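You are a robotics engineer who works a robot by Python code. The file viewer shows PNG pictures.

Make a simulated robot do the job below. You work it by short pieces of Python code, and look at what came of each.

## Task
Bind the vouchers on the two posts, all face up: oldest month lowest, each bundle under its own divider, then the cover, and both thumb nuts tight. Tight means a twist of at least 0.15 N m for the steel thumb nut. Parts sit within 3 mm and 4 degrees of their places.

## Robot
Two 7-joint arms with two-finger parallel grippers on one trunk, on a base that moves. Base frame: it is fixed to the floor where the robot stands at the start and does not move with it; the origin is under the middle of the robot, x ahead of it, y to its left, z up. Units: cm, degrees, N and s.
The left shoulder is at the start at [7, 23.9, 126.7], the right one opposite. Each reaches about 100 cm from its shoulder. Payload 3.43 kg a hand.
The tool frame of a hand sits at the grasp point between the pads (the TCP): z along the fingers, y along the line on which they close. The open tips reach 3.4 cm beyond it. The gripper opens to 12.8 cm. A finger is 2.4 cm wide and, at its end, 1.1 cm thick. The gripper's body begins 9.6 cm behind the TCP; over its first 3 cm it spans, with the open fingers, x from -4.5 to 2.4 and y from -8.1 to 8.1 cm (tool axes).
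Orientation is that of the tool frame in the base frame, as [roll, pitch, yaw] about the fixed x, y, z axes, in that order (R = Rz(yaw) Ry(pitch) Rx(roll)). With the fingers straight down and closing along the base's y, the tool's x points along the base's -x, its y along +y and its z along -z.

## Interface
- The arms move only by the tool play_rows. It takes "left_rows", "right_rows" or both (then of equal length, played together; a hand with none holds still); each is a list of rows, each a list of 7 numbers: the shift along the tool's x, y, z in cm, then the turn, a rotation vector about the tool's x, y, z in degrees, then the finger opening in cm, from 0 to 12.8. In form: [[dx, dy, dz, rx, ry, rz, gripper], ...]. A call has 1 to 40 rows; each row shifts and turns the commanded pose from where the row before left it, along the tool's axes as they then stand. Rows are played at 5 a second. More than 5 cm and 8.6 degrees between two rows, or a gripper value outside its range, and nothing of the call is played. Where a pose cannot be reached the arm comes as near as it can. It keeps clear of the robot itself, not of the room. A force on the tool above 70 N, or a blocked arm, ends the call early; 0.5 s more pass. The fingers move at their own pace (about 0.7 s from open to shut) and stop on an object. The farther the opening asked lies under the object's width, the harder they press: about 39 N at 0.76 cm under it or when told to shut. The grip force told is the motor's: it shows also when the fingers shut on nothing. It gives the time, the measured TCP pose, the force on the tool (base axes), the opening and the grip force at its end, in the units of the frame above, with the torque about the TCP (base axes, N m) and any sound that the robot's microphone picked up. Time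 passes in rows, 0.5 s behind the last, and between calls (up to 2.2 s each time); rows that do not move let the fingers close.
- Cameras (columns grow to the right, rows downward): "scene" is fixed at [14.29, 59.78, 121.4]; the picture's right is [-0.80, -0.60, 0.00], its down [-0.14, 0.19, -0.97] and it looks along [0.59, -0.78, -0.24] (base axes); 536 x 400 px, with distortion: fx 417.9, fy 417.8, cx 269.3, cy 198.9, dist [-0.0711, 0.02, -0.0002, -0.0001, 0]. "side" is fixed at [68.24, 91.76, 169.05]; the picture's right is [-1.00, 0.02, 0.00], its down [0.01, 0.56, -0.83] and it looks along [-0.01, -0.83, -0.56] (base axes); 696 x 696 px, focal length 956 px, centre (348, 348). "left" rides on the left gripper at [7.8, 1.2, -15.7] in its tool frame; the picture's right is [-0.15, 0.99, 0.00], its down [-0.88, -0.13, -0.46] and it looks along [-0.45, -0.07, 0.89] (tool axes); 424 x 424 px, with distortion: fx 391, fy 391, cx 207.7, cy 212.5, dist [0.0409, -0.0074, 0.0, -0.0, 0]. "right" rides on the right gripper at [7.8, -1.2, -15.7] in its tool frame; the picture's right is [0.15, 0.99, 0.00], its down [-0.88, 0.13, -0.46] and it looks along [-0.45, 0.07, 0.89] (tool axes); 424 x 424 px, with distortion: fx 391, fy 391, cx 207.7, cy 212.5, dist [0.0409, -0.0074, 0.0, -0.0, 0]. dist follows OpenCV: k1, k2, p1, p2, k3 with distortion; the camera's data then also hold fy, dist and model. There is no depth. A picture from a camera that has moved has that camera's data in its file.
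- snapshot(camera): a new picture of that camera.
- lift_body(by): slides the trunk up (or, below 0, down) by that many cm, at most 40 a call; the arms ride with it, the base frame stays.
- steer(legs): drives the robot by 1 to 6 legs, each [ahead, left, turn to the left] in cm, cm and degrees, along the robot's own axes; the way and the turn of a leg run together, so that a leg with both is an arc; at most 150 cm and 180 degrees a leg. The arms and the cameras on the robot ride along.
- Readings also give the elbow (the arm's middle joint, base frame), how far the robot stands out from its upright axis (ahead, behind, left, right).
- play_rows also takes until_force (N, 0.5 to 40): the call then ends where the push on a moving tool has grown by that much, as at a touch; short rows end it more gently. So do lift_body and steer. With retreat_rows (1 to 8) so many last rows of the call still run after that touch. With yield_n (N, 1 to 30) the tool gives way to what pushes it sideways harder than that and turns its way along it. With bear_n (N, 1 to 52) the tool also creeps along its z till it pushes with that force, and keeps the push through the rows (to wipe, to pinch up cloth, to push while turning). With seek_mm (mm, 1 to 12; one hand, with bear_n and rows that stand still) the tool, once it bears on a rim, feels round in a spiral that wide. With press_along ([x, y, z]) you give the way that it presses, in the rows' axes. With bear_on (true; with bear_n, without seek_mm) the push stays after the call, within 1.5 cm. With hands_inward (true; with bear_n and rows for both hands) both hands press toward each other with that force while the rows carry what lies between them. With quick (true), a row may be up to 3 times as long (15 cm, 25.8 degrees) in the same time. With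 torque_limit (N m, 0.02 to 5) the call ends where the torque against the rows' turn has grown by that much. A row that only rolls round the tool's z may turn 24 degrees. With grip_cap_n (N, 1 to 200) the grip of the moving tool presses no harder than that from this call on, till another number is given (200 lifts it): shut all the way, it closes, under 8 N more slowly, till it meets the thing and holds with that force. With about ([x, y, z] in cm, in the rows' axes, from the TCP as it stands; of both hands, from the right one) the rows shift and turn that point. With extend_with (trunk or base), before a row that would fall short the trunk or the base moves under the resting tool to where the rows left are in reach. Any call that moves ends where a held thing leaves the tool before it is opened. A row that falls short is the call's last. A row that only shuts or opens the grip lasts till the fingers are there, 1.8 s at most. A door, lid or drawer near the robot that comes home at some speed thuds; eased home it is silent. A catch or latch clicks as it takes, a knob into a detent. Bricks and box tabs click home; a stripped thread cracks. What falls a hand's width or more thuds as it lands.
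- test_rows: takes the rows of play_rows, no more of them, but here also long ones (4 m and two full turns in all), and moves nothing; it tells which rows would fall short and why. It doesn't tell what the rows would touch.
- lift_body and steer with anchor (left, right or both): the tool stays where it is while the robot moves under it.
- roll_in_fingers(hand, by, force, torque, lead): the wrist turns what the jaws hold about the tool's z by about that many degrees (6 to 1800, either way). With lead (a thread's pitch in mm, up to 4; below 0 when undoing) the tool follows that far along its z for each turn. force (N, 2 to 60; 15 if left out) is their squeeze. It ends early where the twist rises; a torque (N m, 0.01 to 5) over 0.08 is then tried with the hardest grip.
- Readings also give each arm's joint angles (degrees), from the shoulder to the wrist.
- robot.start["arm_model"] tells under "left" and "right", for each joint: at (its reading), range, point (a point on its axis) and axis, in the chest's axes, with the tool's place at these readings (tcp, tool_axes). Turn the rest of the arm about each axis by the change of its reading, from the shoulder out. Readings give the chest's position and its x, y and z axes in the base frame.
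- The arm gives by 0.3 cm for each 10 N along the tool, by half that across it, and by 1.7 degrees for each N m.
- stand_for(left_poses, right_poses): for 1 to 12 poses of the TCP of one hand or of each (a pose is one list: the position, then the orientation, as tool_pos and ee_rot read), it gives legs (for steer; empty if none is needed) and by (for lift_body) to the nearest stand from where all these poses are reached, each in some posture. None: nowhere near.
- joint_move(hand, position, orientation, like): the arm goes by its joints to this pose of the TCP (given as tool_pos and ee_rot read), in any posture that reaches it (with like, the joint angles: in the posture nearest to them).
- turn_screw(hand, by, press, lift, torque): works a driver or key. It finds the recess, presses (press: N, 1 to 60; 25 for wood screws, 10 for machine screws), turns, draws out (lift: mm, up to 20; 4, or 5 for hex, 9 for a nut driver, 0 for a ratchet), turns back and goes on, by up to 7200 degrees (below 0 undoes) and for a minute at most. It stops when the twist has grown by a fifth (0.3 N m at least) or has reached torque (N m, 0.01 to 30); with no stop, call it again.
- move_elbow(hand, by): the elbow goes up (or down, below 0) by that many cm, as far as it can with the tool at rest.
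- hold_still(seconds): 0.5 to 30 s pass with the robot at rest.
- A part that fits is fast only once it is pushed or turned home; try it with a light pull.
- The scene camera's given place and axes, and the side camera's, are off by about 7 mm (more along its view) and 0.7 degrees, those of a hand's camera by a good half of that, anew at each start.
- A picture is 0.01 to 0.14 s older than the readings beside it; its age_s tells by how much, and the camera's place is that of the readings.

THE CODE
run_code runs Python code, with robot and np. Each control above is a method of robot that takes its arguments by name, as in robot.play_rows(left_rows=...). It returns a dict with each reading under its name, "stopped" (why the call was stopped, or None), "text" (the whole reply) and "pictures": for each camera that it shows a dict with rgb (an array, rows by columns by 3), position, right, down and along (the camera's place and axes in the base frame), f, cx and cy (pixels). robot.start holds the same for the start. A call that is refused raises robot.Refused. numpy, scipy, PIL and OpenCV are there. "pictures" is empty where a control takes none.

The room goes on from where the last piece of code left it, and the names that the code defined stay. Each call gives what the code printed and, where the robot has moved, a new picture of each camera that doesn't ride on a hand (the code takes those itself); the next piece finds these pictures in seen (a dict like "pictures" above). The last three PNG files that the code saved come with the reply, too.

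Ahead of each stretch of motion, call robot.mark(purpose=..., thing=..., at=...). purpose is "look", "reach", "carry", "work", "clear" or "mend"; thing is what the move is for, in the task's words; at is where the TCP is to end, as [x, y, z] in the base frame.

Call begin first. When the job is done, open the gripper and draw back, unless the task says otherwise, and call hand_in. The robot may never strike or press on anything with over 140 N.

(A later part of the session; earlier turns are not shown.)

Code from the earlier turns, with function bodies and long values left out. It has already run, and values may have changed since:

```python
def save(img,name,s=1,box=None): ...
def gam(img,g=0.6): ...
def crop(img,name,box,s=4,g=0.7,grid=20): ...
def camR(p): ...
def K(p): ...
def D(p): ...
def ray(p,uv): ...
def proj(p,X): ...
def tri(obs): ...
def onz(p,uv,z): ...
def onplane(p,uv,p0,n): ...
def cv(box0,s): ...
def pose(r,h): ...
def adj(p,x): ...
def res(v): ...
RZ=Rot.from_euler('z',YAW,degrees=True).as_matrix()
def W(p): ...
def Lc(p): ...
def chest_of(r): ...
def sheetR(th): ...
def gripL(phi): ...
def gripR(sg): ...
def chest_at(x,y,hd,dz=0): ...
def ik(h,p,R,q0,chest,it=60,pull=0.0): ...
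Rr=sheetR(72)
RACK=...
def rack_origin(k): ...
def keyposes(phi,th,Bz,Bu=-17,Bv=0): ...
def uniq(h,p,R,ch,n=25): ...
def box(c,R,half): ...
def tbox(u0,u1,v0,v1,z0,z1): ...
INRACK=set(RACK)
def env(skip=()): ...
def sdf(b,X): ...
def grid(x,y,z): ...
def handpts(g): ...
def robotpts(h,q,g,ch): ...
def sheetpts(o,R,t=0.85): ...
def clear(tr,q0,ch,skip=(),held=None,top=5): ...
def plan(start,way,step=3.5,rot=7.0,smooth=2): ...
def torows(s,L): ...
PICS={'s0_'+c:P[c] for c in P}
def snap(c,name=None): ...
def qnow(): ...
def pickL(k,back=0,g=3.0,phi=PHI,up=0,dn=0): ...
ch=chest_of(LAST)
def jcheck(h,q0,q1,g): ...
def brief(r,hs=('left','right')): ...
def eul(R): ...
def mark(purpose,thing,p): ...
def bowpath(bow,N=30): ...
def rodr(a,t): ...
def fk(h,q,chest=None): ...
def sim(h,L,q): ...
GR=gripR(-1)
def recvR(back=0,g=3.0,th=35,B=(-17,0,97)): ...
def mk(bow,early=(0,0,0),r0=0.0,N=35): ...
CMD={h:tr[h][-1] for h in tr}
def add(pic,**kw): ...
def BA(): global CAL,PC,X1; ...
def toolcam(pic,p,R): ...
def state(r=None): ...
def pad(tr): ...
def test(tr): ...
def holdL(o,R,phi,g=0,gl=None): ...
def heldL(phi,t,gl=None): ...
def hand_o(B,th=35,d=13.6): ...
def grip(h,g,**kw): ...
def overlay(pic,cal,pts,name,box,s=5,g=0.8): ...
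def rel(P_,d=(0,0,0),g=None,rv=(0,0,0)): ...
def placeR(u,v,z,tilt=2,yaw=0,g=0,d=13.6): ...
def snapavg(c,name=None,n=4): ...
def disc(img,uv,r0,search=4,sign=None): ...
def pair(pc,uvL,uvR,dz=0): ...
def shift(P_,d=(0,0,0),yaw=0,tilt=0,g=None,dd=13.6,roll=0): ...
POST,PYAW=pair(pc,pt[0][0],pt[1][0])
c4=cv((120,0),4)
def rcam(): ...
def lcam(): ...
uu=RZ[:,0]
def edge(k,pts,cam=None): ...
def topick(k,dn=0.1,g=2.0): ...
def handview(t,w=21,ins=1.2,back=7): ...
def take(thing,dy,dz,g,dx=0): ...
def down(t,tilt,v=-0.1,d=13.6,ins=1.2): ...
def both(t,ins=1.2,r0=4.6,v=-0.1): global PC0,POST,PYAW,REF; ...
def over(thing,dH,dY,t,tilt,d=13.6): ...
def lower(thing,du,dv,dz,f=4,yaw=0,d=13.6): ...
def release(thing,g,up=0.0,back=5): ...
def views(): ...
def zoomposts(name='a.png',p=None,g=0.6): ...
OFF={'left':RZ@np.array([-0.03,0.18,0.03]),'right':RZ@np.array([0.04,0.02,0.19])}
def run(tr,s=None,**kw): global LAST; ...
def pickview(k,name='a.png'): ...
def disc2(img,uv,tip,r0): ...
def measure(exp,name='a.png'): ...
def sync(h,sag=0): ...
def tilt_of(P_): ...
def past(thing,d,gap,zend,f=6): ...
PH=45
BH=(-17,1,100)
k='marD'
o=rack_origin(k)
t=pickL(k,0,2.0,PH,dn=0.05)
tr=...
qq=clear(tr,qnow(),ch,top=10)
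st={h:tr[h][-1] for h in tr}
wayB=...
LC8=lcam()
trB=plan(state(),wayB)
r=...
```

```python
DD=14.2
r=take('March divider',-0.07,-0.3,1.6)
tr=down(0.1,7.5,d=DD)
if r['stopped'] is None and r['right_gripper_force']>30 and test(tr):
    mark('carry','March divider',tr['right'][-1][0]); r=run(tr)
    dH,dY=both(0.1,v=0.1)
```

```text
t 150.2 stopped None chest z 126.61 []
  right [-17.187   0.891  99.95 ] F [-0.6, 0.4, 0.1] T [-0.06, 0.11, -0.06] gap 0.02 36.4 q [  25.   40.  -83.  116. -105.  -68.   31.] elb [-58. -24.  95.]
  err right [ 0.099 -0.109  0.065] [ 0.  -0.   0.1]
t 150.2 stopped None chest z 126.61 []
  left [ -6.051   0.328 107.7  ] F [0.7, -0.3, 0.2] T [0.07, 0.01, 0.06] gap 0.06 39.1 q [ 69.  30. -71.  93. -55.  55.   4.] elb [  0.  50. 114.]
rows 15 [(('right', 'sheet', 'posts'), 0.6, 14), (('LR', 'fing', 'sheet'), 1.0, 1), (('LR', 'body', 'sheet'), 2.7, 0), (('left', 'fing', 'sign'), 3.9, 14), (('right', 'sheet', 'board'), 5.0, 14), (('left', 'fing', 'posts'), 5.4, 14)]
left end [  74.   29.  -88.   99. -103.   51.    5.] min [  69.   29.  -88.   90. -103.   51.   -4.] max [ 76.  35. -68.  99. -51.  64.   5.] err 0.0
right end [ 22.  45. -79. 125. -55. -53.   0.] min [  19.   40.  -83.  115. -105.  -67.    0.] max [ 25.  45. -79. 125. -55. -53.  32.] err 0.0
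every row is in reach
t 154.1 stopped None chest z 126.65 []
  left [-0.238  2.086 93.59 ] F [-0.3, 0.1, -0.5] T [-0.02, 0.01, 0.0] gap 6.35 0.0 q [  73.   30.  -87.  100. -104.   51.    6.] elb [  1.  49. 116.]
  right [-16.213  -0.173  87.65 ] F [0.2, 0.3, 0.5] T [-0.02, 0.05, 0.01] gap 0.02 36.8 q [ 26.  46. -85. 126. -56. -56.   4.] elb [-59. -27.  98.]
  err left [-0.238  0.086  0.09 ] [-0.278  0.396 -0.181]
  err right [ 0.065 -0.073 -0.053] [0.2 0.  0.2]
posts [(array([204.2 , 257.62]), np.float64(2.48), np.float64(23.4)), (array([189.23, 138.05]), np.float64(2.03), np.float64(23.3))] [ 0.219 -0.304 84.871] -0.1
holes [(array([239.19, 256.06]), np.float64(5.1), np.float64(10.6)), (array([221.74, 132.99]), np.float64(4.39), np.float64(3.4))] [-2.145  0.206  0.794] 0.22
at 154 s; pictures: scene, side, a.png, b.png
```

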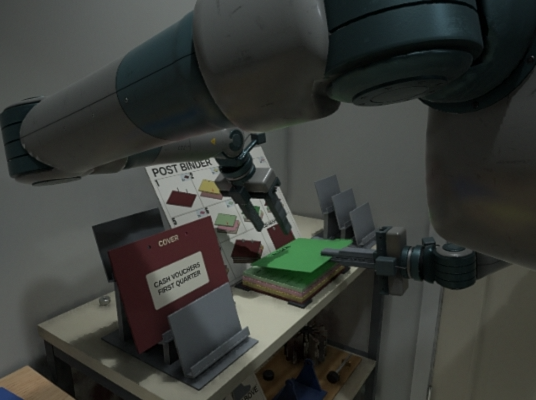

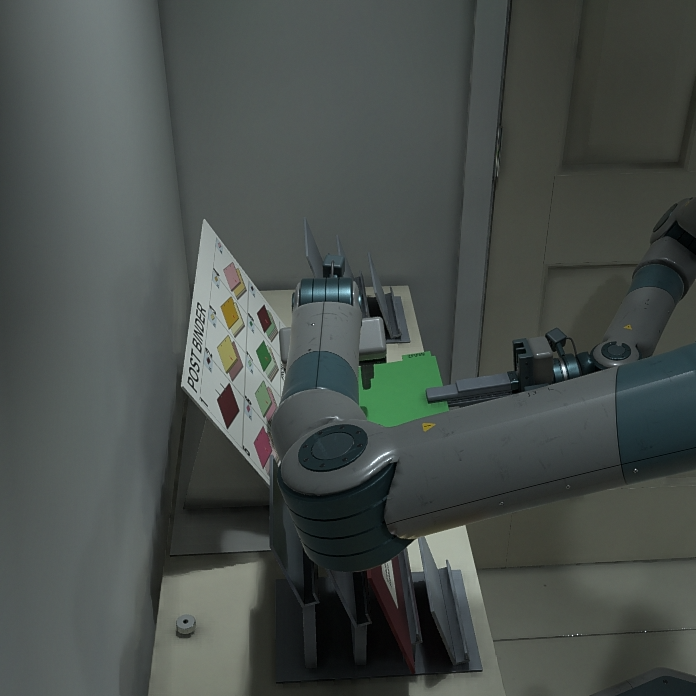

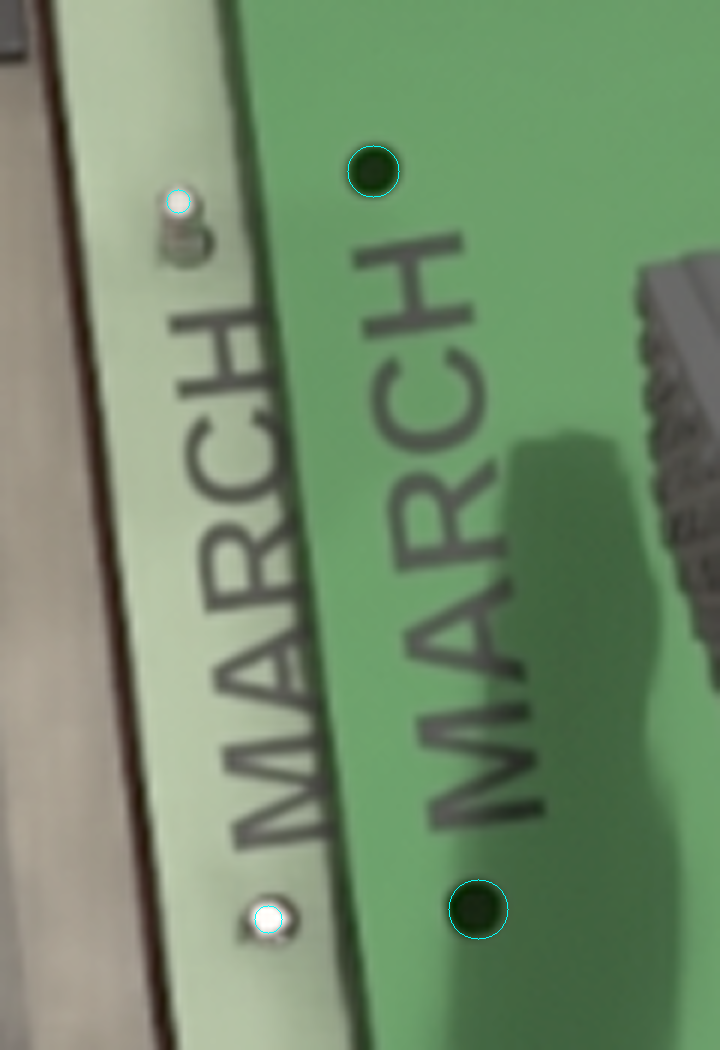

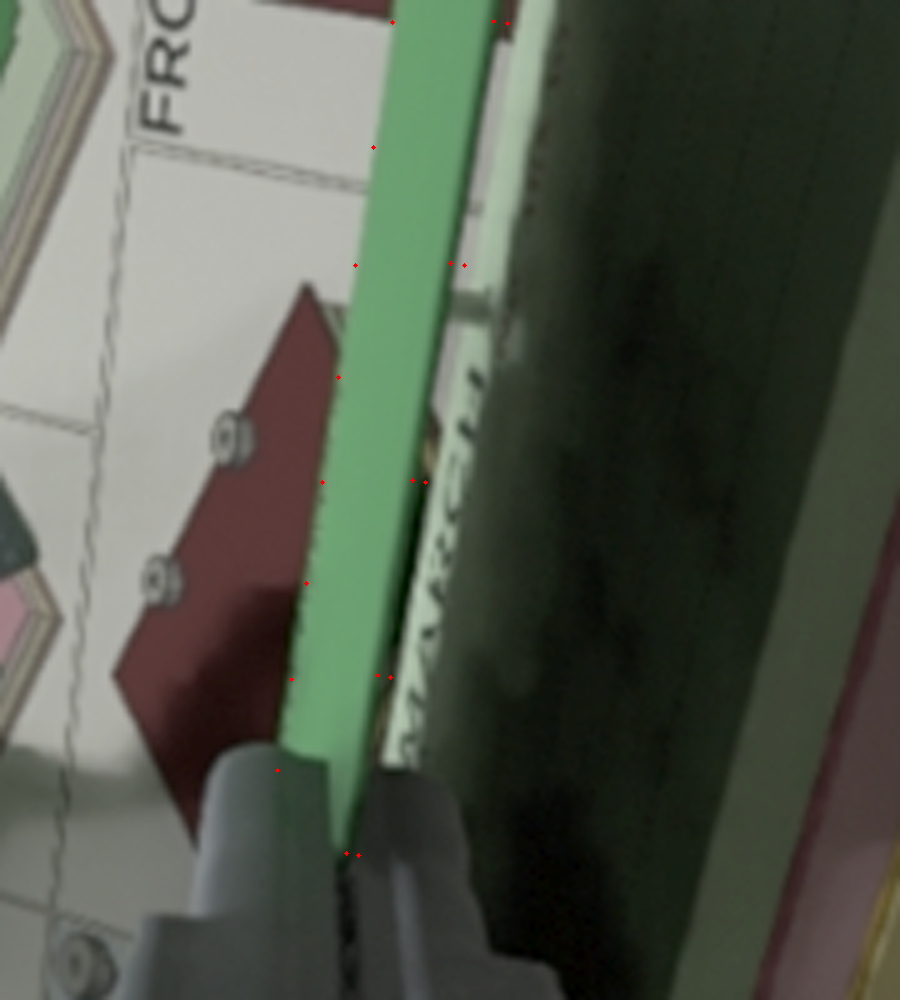

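```python
OFF['right']=RZ@np.array([0.07,-0.06,0.03])
d,y,p_=over('March divider',dH+[0.02,0,0],0.1,0.1,7.5,d=DD)
if np.linalg.norm(d+[0.03,0,0])<0.085:
    a=shift(CMD['right'],(-0.7*(d[0]+0.045),-0.7*d[1],-0.55))
    mark('carry','March divider',a[0]); r=run(plan(state(),[{'right':a,'n':3}],smooth=0),until_force=5)
    d,y,p_=measure(POST+[0,0,-0.15],'b.png')
```

```text
t 155.4 stopped None chest z 126.65 []
  right [-14.081  -0.379  87.4  ] F [-0.5, -1.0, 0.5] T [0.02, 0.04, 0.02] gap 0.02 37.0 q [ 28.  44. -84. 123. -54. -55.   4.] elb [-58. -27.  98.]
  err right [ 0.066 -0.097  0.09 ] [0.2 0.  0.3]
hole [-1.53  -1.232] tip [ 0.126 -0.436] r 2.7 rms 7.8
hole [-1.576 -1.181] tip [ 0.153 -0.44 ] r 2.4 rms 4.1
off L,R [array([ 0.097, -0.063,  0.   ]), array([ 0.105, -0.064,  0.   ])] mean [ 0.101 -0.064  0.   ] yaw 0.06
at 155 s; pictures: scene, side, a.png
```

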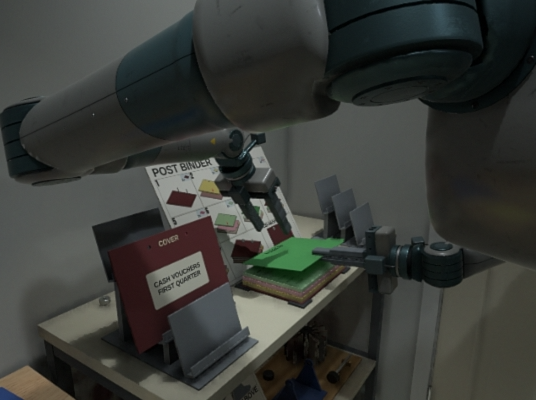

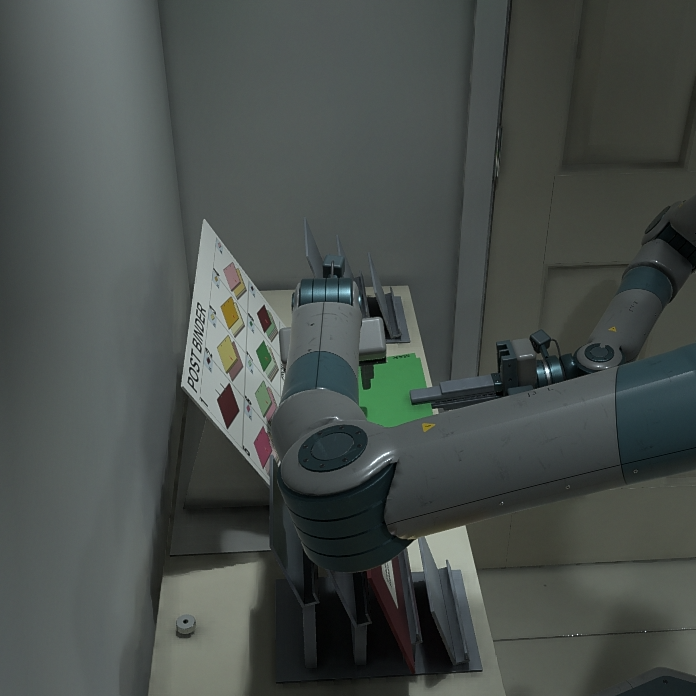

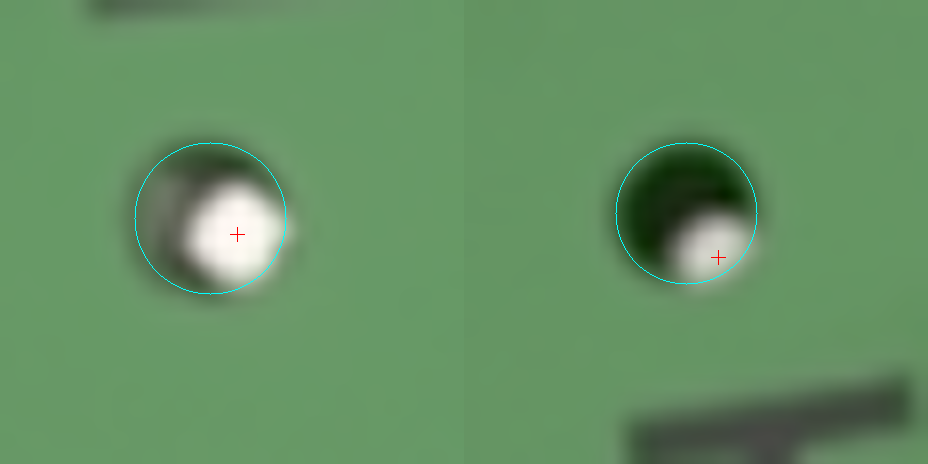

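```python
a=shift(CMD['right'],(-0.11,0.055,-0.15))
mark('carry','March divider',a[0]); r=run(plan(state(),[{'right':a,'n':2}],smooth=0))
d,y,p_=measure(POST+[0,0,0.25])
if np.linalg.norm(d)<0.075:
    a=shift(CMD['right'],(-0.7*(d[0]+0.02),-0.7*d[1],-0.45))
    mark('carry','March divider',a[0]); r=run(plan(state(),[{'right':a,'n':3}],smooth=0),until_force=5)
    d,y,p_=measure(POST+[0,0,-0.2],'b.png')
```

```text
t 156.2 stopped None chest z 126.65 []
  right [-14.187  -0.293  87.18 ] F [0.0, 1.1, -0.1] T [-0.04, 0.04, -0.01] gap 0.02 36.9 q [ 27.  44. -84. 123. -54. -55.   4.] elb [-58. -26.  98.]
  err right [ 0.07  -0.066  0.02 ] [0.2 0.  0.3]
hole [ 0.699 -0.671] tip [ 0.365 -0.437] r 2.8 rms 5.7
hole [ 0.896 -0.399] tip [ 0.337 -0.367] r 2.4 rms 4.5
off L,R [array([-0.023, -0.012,  0.   ]), array([-0.034,  0.007,  0.   ])] mean [-0.029 -0.002  0.   ] yaw -0.08
t 157.2 stopped None chest z 126.65 []
  right [-14.085  -0.259  86.89 ] F [0.3, -0.6, -0.1] T [0.0, 0.01, -0.02] gap 0.02 37.5 q [ 27.  44. -84. 122. -55. -55.   4.] elb [-58. -27.  97.]
  err right [ 0.166 -0.034  0.18 ] [0.2 0.  0.3]
hole [ 0.741 -0.378] tip [ 0.237 -0.359] r 2.9 rms 6.0
hole [ 0.884 -0.761] tip [ 0.293 -0.264] r 2.4 rms 4.6
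off L,R [array([-0.032,  0.003,  0.   ]), array([-0.047, -0.022,  0.   ])] mean [-0.039 -0.01   0.   ] yaw -0.1
at 157 s; pictures: scene, side, a.png, b.png
```

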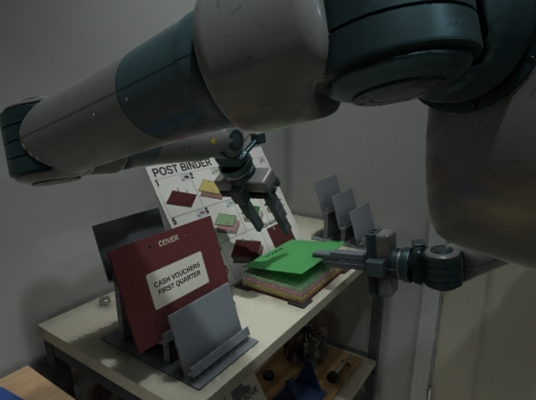

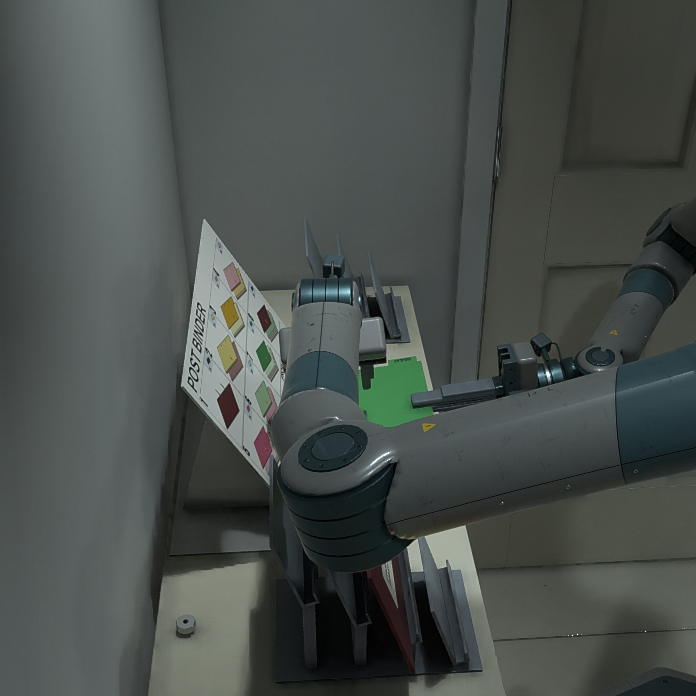

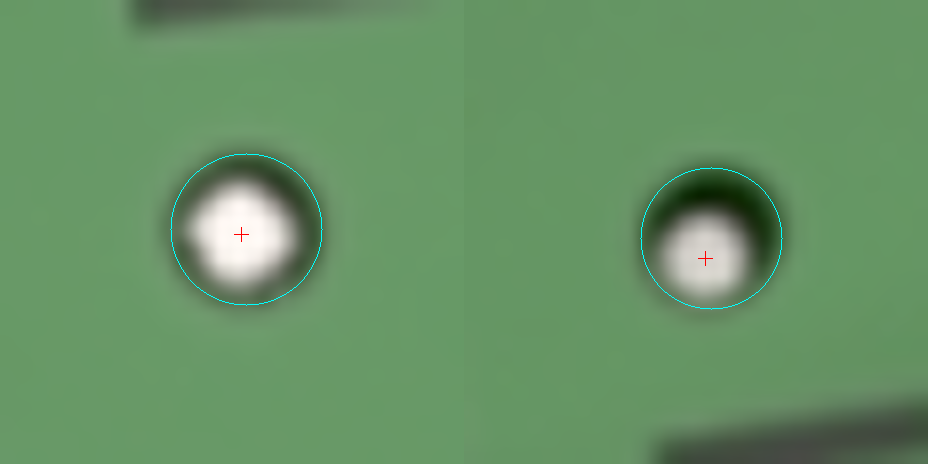

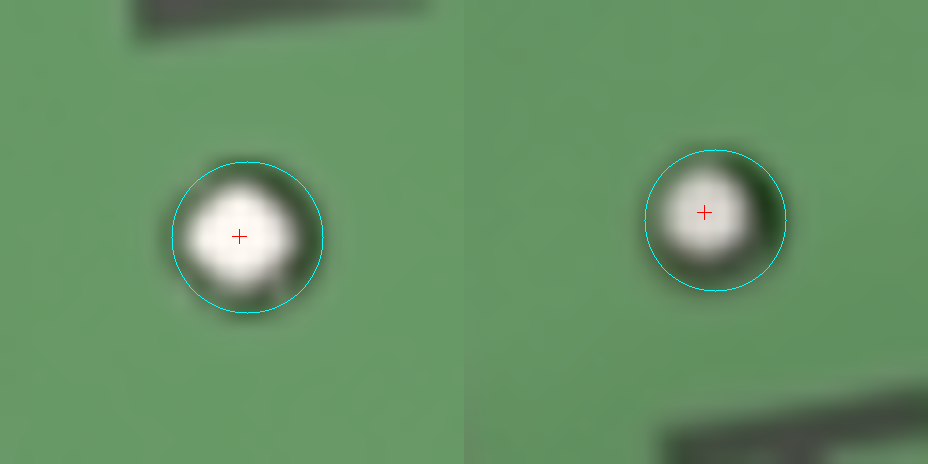

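```python
r=past('March divider',(-0.035,0.0),0.78,CMD['right'][0][2]-1.14)
if r['stopped'] is None and r['right_torque'][1]>-0.1: r=release('March divider',0.8,up=0.1,back=4.4)
_=views(); _=zoomposts('c.png')
```

```text
t 159.1 stopped None chest z 126.61 []
  right [-14.087  -0.309  85.65 ] F [-0.6, -0.6, -0.9] T [-0.03, 0.01, 0.02] gap 0.02 37.1 q [ 27.  43. -85. 120. -57. -54.   6.] elb [-58. -26.  97.]
  err right [ 0.094 -0.084  0.08 ] [ 0.1 -0.1  0.3]
t 161.2 stopped None chest z 126.61 []
  right [-18.453  -0.303  85.79 ] F [-0.2, 0.0, 0.0] T [0.0, -0.03, -0.02] gap 0.87 0.0 q [ 23.  47. -85. 124. -61. -56.   7.] elb [-61. -27.  98.]
  err right [ 0.128 -0.077  0.12 ] [0.2 0.  0.3]
at 161 s; pictures: scene, side, a.png, b.png, c.png
```

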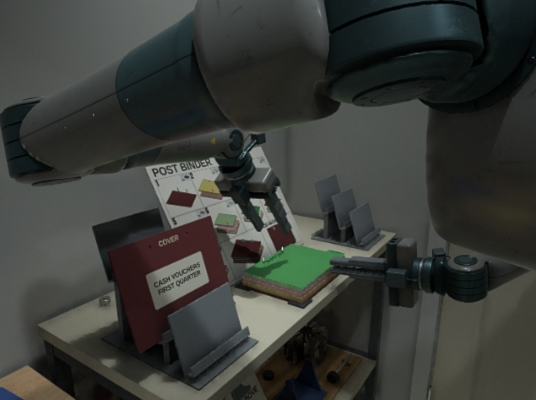

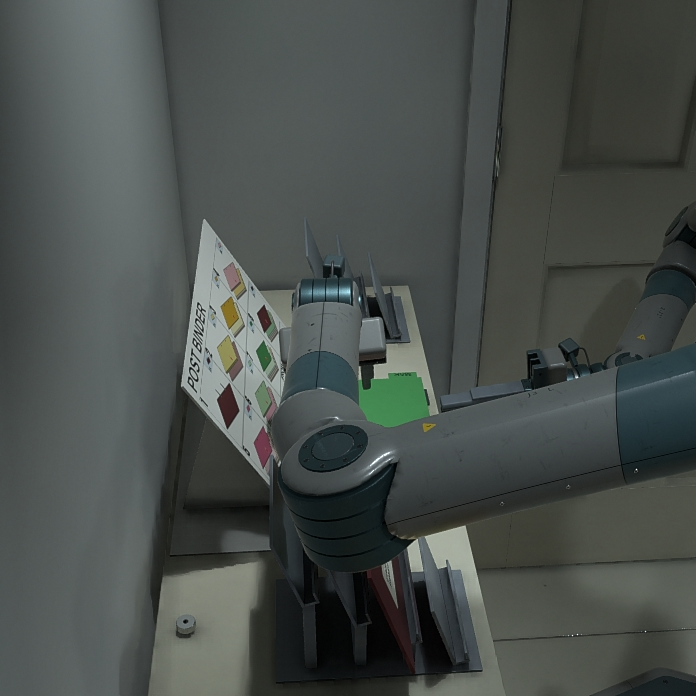

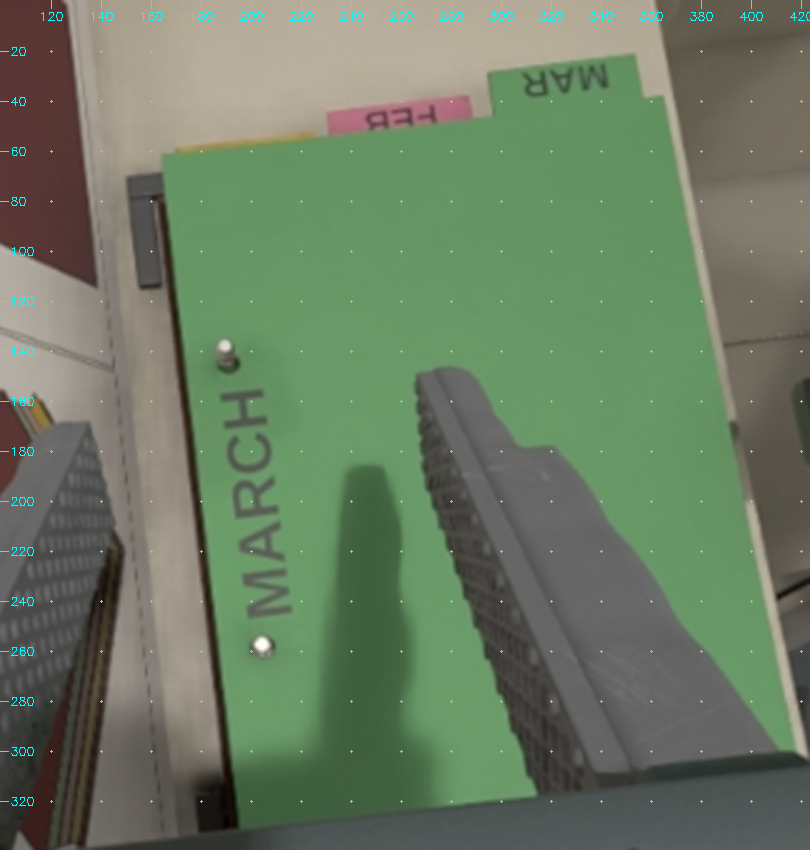

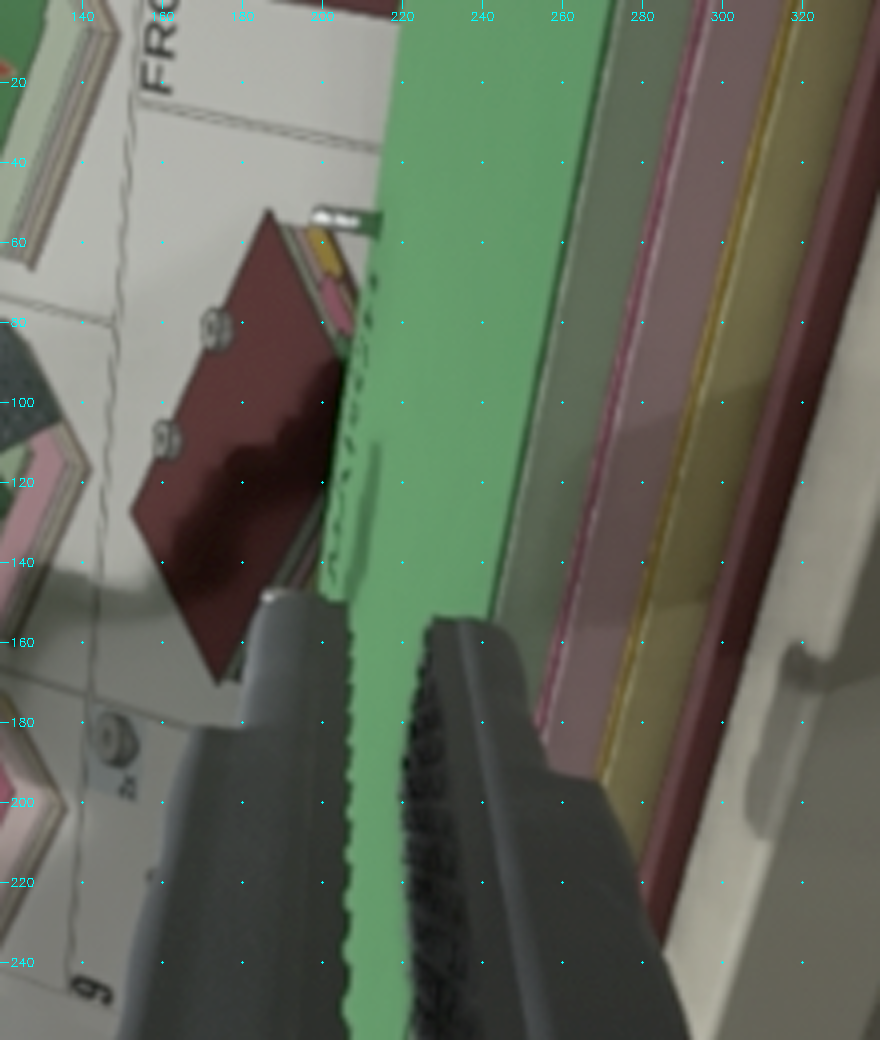

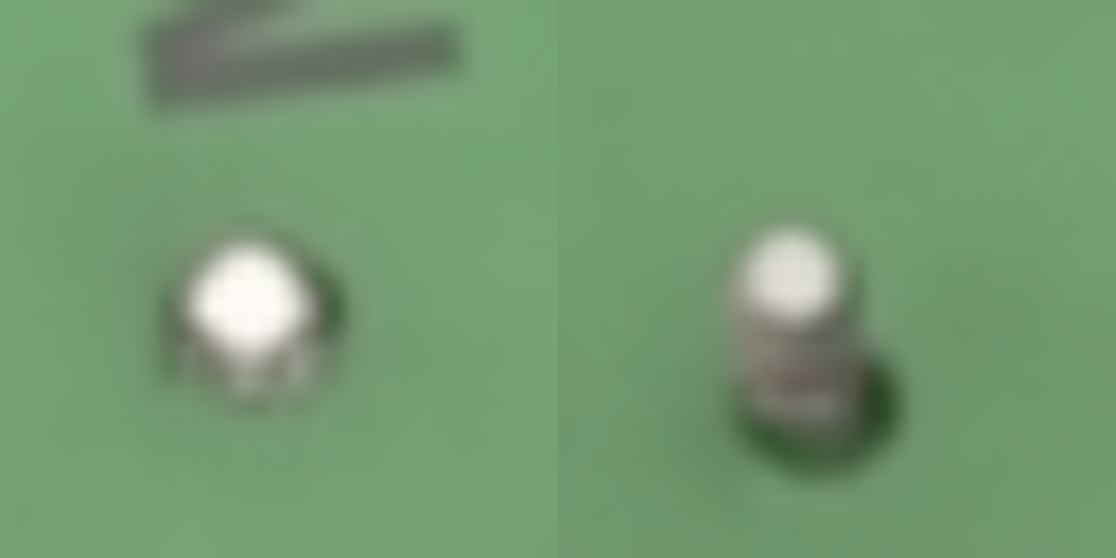

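```python
for nm,a,u in [('stack far',(376,200),1.2),('stack far',(324,530),1.2),('stack near',(570,200),-13.7),('stack near',(510,500),-13.7),('post',(311,215),0),('shoulder',(360,221),0),('post foot',(382,224),0)]:
    print(nm,Lc(onplane(rcam(),c4(*a),W([u,0,0]),uu)))
RACK['cov']=(-0.91,99.52,33.2,0.35,21.8,1.6)
PH=45; GL=np.array([0.1,-1.0,0]); BH=(-17,1,100); k='cov'; o=rack_origin(k)
t=pickL(k,0,2.2,PH,dn=0.08)
tr=plan(state(),[{'left':(W([-1,14,106]),sheetR(78)@gripL(50),4.5),'right':(W([-21,0,91.5]),sheetR(22)@GR,2.2)},{'left':pickL(k,8.5,2.6,PH),'right':recvR(7,2.6,B=BH)},{'left':t,'step':1.7}])
qq=clear(tr,qnow(),ch,top=10)
st={h:tr[h][-1] for h in tr}; st['left']=rel(t,g=0)
wayB=[{'left':holdL(o+Rr@[2.8,0,0.25],Rr,PH),'step':1.4},{'left':holdL(o+Rr@[9,-14,1.0],Rr,PH)},{'left':holdL(hand_o(BH),sheetR(35),PH),'rot':5.5}]
trB=plan(st,wayB)
clear(trB,qq,ch,skip=(k,),held=heldL(PH,0.35),top=10)
test(tr);print(robot.test_rows(left_rows=torows(CMD['left'],tr['left'][1::2]+trB['left']))['text'])
```

```text
stack far [ 1.2   -4.418 83.498]
stack far [ 1.2    2.544 83.589]
stack near [-13.7    -6.058  83.578]
stack near [-13.7    -2.457  83.573]
post [-0.    -4.078 84.934]
shoulder [ 0.    -4.102 83.947]
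post foot [ 0.    -4.107 83.499]
rows 20 [(('left', 'fing', 'cov'), 0.8, 19), (('left', 'body', 'janD_sup'), 1.1, 19), (('left', 'fing', 'marD_sup'), 1.5, 18), (('left', 'fing', 'cov_sup'), 1.5, 19), (('left', 'body', 'cov'), 3.1, 19), (('right', 'fing', 'board'), 3.8, 0), (('right', 'fing', 'table'), 3.9, 0), (('left', 'fing', 'sign'), 4.3, 0), (('left', 'fing', 'marD_lip'), 4.4, 19), (('left', 'body', 'marD_sup'), 4.7, 19)]
left end [ 60.  73. -75. 117. -66.  48. -31.] min [  60.   30.  -87.  100. -102.   48.  -37.] max [ 78.  79. -73. 118. -57.  56.   5.] err 0.0
right end [  14.   42.  -78.  113. -115.  -69.   37.] min [  14.   42.  -84.  113. -115.  -69.    8.] max [ 22.  46. -78. 124. -63. -56.  37.] err 0.0
rows 17 [(('left', 'sheet', 'cov_sup'), 0.1, 0), (('left', 'sheet', 'cov_lip'), 0.3, 1), (('left', 'body', 'janD_sup'), 1.2, 0), (('left', 'fing', 'cov_sup'), 1.7, 0), (('left', 'fing', 'marD_sup'), 2.6, 0), (('left', 'sheet', 'febD_sup'), 3.1, 4), (('left', 'sheet', 'marD_lip'), 3.3, 0), (('LR', 'sheet', 'fing'), 3.5, 16), (('left', 'sheet', 'marD_sup'), 4.1, 0), (('left', 'sheet', 'table'), 4.6, 0)]
left end [ 69.  29. -72.  91. -54.  56.   2.] min [ 60.  29. -75.  91. -73.  48. -31.] max [ 73.  73. -72. 117. -54.  56.   2.] err 0.0
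every row is in reach
every row is in reach
at 161 s; pictures: scene, side
```

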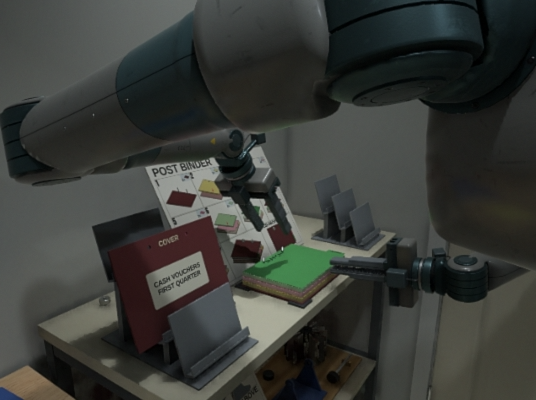

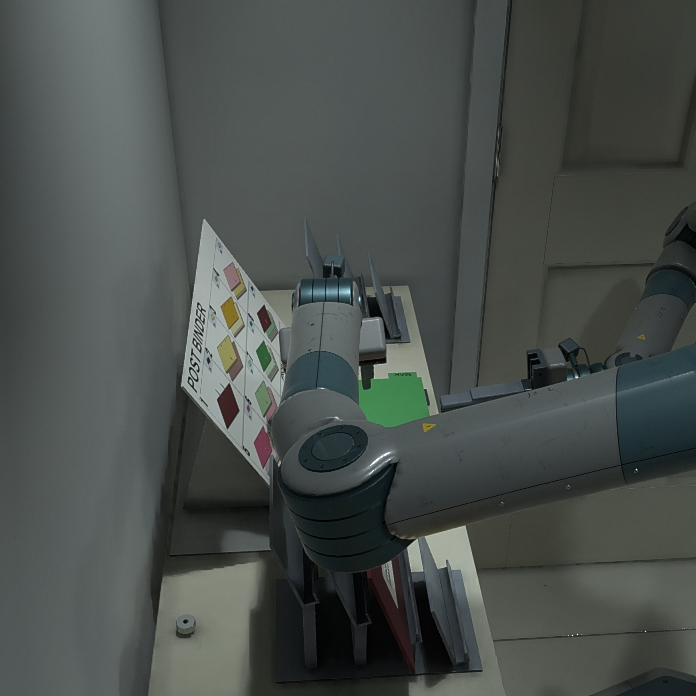

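```python
PH=54
t=pickL(k,0,2.2,PH,dn=0.08)
tr=plan(state(),[{'left':(W([-1,14,106]),sheetR(78)@gripL(54),4.5),'right':(W([-21,0,91.5]),sheetR(22)@GR,2.2)},{'left':pickL(k,8,2.6,PH),'right':recvR(7,2.6,B=BH)},{'left':t,'step':1.7}])
qq=clear(tr,qnow(),ch,top=6)
st={h:tr[h][-1] for h in tr}; st['left']=rel(t,g=0)
wayB=[{'left':holdL(o+Rr@[2.8,0,0.25],Rr,PH),'step':1.4},{'left':holdL(o+Rr@[9,-14,1.0],Rr,PH)},{'left':holdL(hand_o(BH),sheetR(35),PH),'rot':5.5}]
clear(plan(st,wayB),qq,ch,skip=(k,),held=heldL(PH,0.35),top=8)
if test(tr):
    mark('reach','cover',t[0]); r=run(tr)
    PICS['s9_left']=pickview(k); LC9=lcam()
```

```text
rows 19 [(('left', 'fing', 'cov'), 0.8, 18), (('left', 'fing', 'cov_sup'), 1.3, 18), (('left', 'body', 'janD_sup'), 1.4, 18), (('left', 'fing', 'marD_sup'), 1.5, 17), (('right', 'fing', 'board'), 3.8, 0), (('right', 'fing', 'table'), 3.9, 0)]
left end [ 66.  70. -78. 117. -71.  57. -23.] min [  66.   30.  -87.  100. -102.   52.  -27.] max [ 80.  74. -76. 117. -64.  64.   5.] err 0.0
right end [  14.   42.  -79.  113. -115.  -69.   37.] min [  14.   42.  -84.  113. -115.  -69.    8.] max [ 22.  46. -79. 124. -63. -56.  37.] err 0.0
rows 17 [(('left', 'sheet', 'cov_sup'), 0.1, 0), (('left', 'sheet', 'cov_lip'), 0.3, 1), (('left', 'fing', 'cov_sup'), 1.5, 0), (('left', 'body', 'janD_sup'), 1.5, 0), (('left', 'fing', 'marD_sup'), 2.6, 0), (('left', 'sheet', 'febD_sup'), 3.1, 4), (('left', 'sheet', 'marD_lip'), 3.3, 0), (('LR', 'sheet', 'fing'), 3.5, 16)]
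left end [ 73.  25. -73.  84. -51.  66.   0.] min [ 67.  25. -78.  84. -73.  57. -23.] max [ 77.  70. -73. 117. -51.  66.   0.] err 0.0
every row is in reach
t 166.2 stopped None chest z 126.65 []
  left [-1.425 32.495 98.05 ] F [0.0, -1.2, 0.0] T [-0.01, 0.01, 0.02] gap 2.23 0.0 q [ 67.  70. -79. 118. -71.  56. -23.] elb [ -9.  77. 120.]
  right [-22.766   1.053  96.13 ] F [-0.2, -0.3, -0.5] T [0.02, -0.01, -0.01] gap 2.57 0.0 q [  19.   43.  -85.  114. -113.  -73.   35.] elb [-62. -24.  95.]
  err left [-0.142  0.295 -0.014] [-0.265  0.21   0.168]
  err right [-0.032  0.053  0.145] [-0.2 -0.2  0.2]
at 166 s; pictures: scene, side, a.png
```

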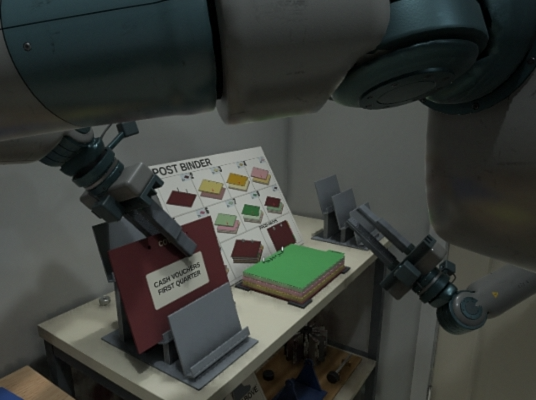

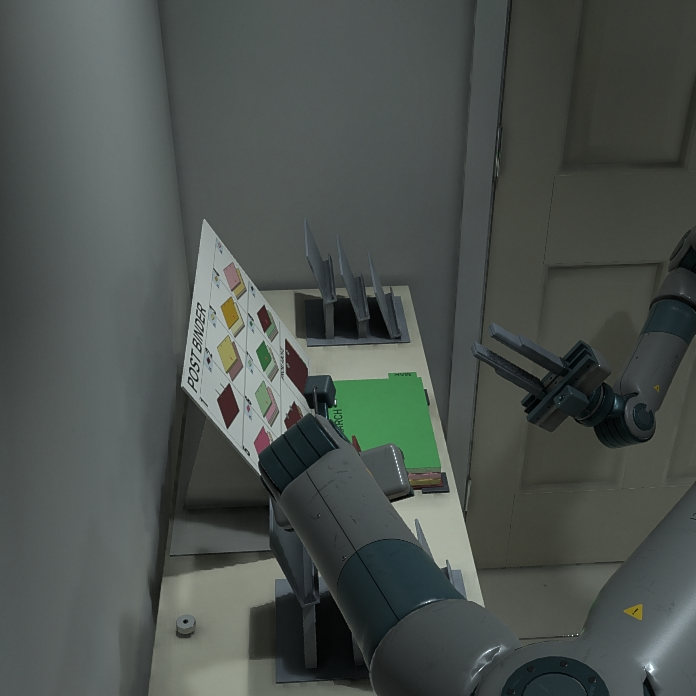

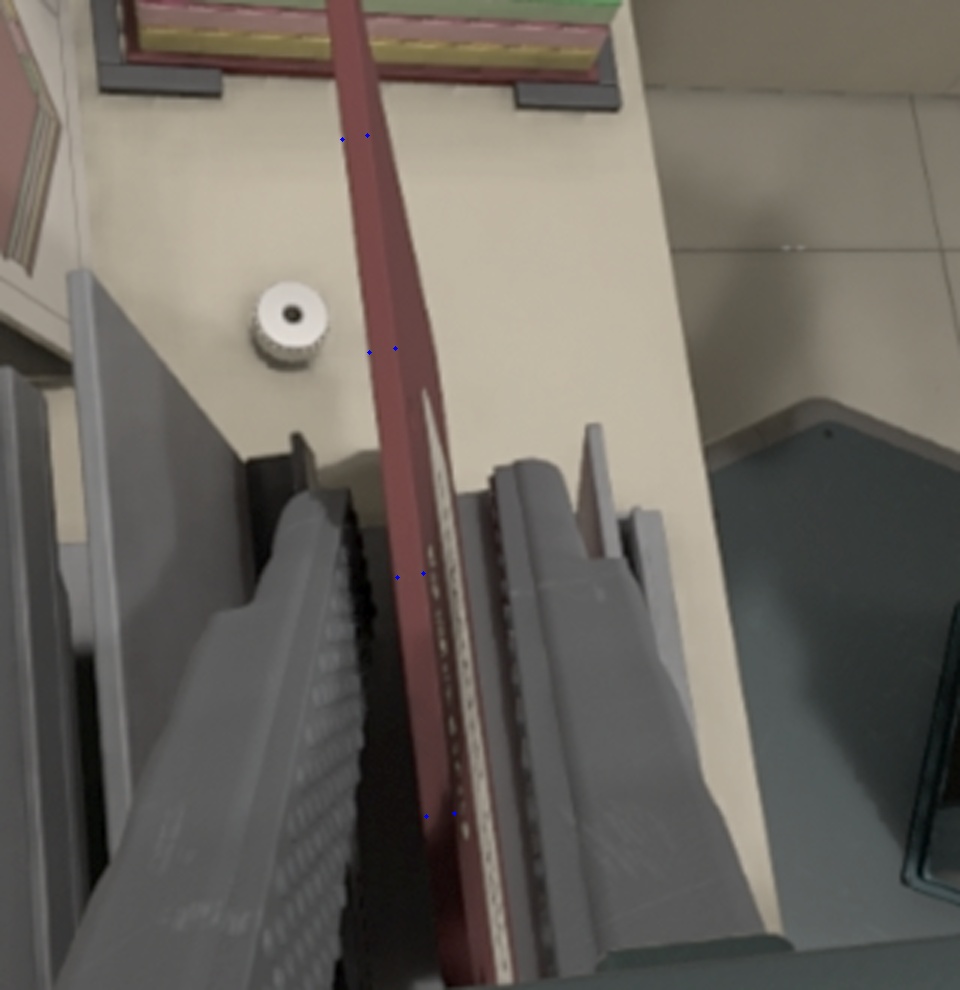

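```python
r=grip('left',0)
trB=plan(state(),wayB)
if r['left_gripper_force']>30 and test(trB):
    mark('carry','cover',trB['left'][-1][0]); INRACK.discard(k); r=run(trB)
    handview(0.35,21.8,1.6,6.6)
```

```text
t 166.8 stopped None chest z 126.65 []
  left [-1.438 32.445 98.01 ] F [0.7, 0.0, -0.3] T [0.09, 0.0, -0.03] gap 0.39 38.8 q [ 67.  70. -79. 118. -71.  56. -23.] elb [ -9.  77. 120.]
  text: ['left_mean force: [0.01, 0.27, -0.05]', 'right_mean force: [-0.04, -0.12, -0.18]']
  err left [-0.154  0.245 -0.054] [-0.265  0.21   0.168]
every row is in reach
t 171.6 stopped None chest z 126.74 []
  left [ -5.75    0.161 107.94 ] F [-0.6, -0.3, -0.7] T [-0.03, -0.08, 0.04] gap 0.39 38.7 q [ 73.  26. -74.  85. -50.  65.  -0.] elb [  1.  47. 116.]
  err left [0.028 0.161 0.082] [-0.415  0.115 -0.071]
at 172 s; pictures: scene, side, a.png, b.png
```

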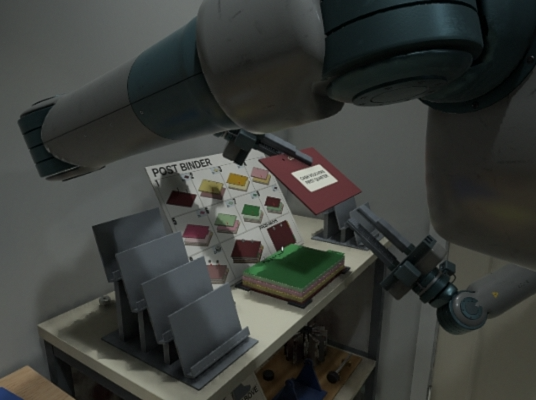

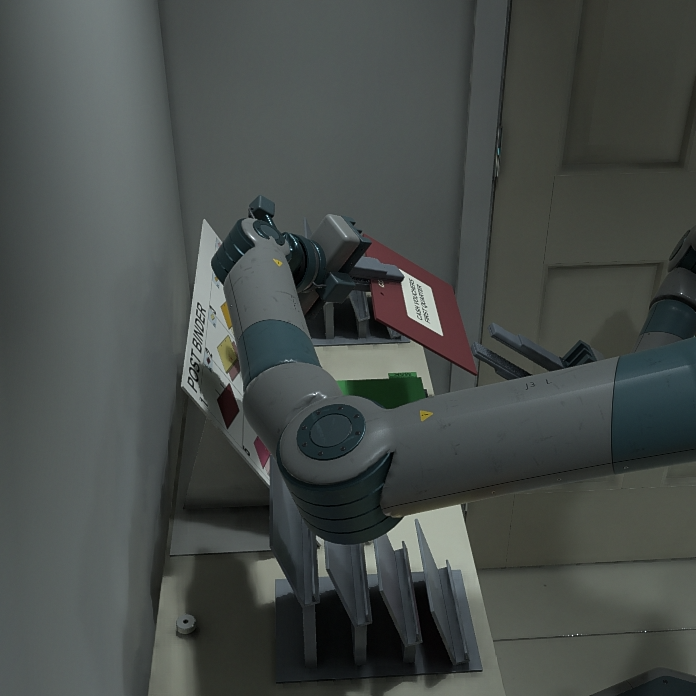

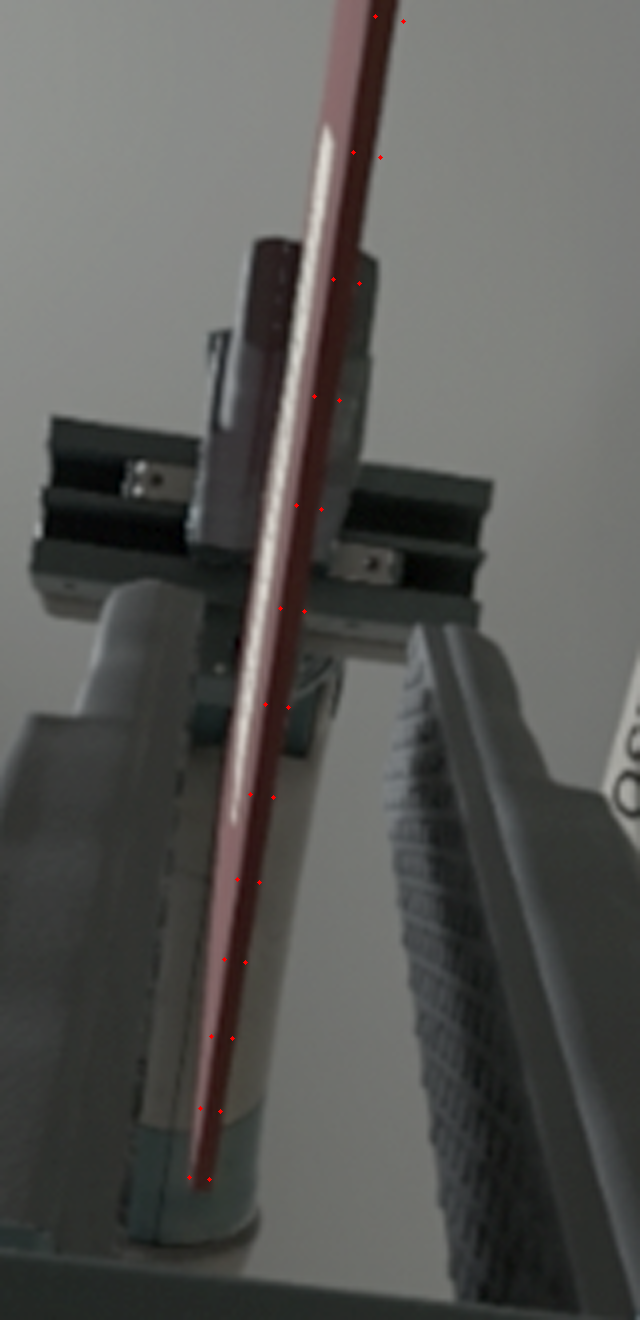

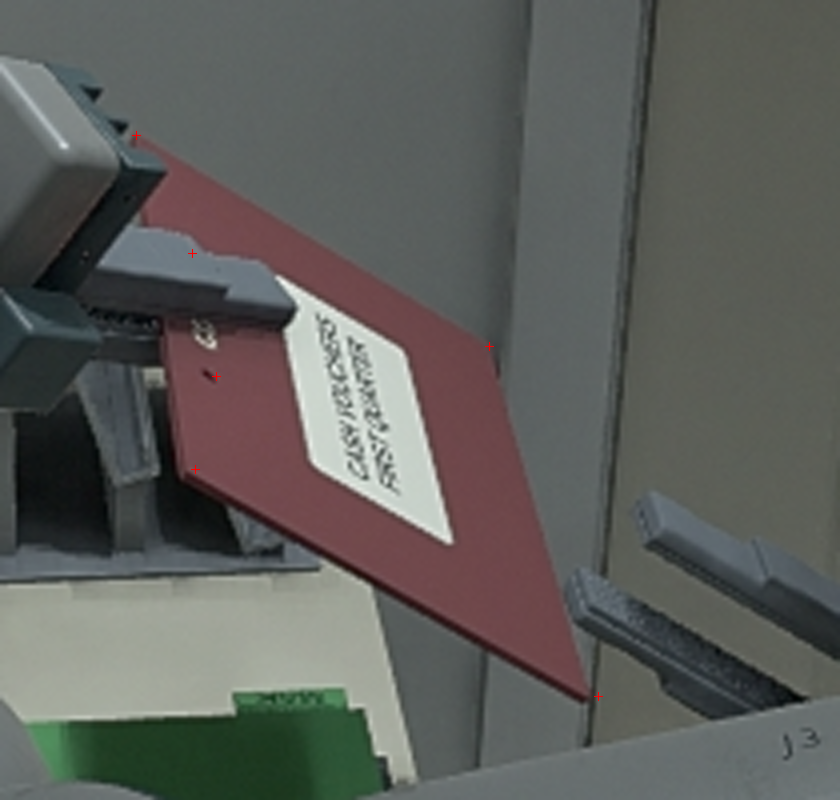

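```python
DD=14.6
r=take('cover',-0.03,-0.8,1.8,dx=-0.2)
tr=down(0.4,6,d=DD,ins=1.6)
if r['stopped'] is None and r['right_gripper_force']>30 and test(tr):
    mark('carry','cover',tr['right'][-1][0]); r=run(tr)
    dH,dY=both(0.4,ins=1.6,v=0.1)
```

```text
t 174.3 stopped None chest z 126.71 []
  right [-17.78    1.223  99.56 ] F [1.2, -1.6, -1.0] T [-0.04, 0.08, -0.1] gap 0.34 39.0 q [  23.   40.  -82.  116. -106.  -68.   32.] elb [-58. -24.  95.]
  err right [-0.107  0.023 -0.006] [-0.1 -0.   0.1]
t 174.3 stopped None chest z 126.71 []
  left [ -5.77    0.162 107.98 ] F [-0.3, 1.2, -1.4] T [0.1, -0.06, -0.02] gap 0.39 39.1 q [ 74.  26. -76.  86. -49.  64.  -1.] elb [  1.  47. 117.]
rows 15 [(('right', 'sheet', 'posts'), 0.9, 14), (('LR', 'fing', 'sheet'), 1.0, 0), (('left', 'fing', 'sign'), 3.9, 14), (('left', 'wrist', 'wallB'), 4.4, 4), (('LR', 'body', 'sheet'), 4.6, 0), (('right', 'sheet', 'board'), 5.1, 14)]
left end [  76.   29.  -91.   99. -101.   48.    6.] min [  74.   26.  -91.   80. -101.   48.   -7.] max [ 79.  35. -73.  99. -46.  73.   6.] err 0.0
right end [ 19.  45. -78. 125. -59. -52.   3.] min [  18.   40.  -82.  115. -106.  -67.    3.] max [ 23.  45. -78. 125. -59. -52.  32.] err 0.0
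every row is in reach
t 178.1 stopped None chest z 126.69 []
  left [-0.218  2.255 93.67 ] F [-0.5, -0.2, 0.4] T [-0.02, 0.01, 0.01] gap 6.45 0.1 q [  76.   30.  -91.  100. -102.   48.    7.] elb [  1.  50. 117.]
  right [-17.005  -0.191  87.67 ] F [0.1, -0.4, 0.1] T [0.01, 0.1, -0.01] gap 0.34 39.5 q [ 24.  46. -84. 125. -60. -56.   5.] elb [-60. -27.  98.]
  err left [-0.218  0.255  0.17 ] [-0.368  0.226  0.133]
  err right [ 0.115 -0.091  0.144] [-0.2 -0.1  0.1]
posts [(array([204.18, 254.81]), np.float64(2.67), np.float64(11.5)), (array([189.39, 136.19]), np.float64(2.21), np.float64(9.5))] [ 0.195 -0.487 84.713] -0.14
holes [(array([243.87, 248.42]), np.float64(5.11), np.float64(5.7)), (array([226.9 , 125.22]), np.float64(4.38), np.float64(2.8))] [-2.484 -0.034  1.096] -0.09
at 178 s; pictures: scene, side, a.png, b.png
```

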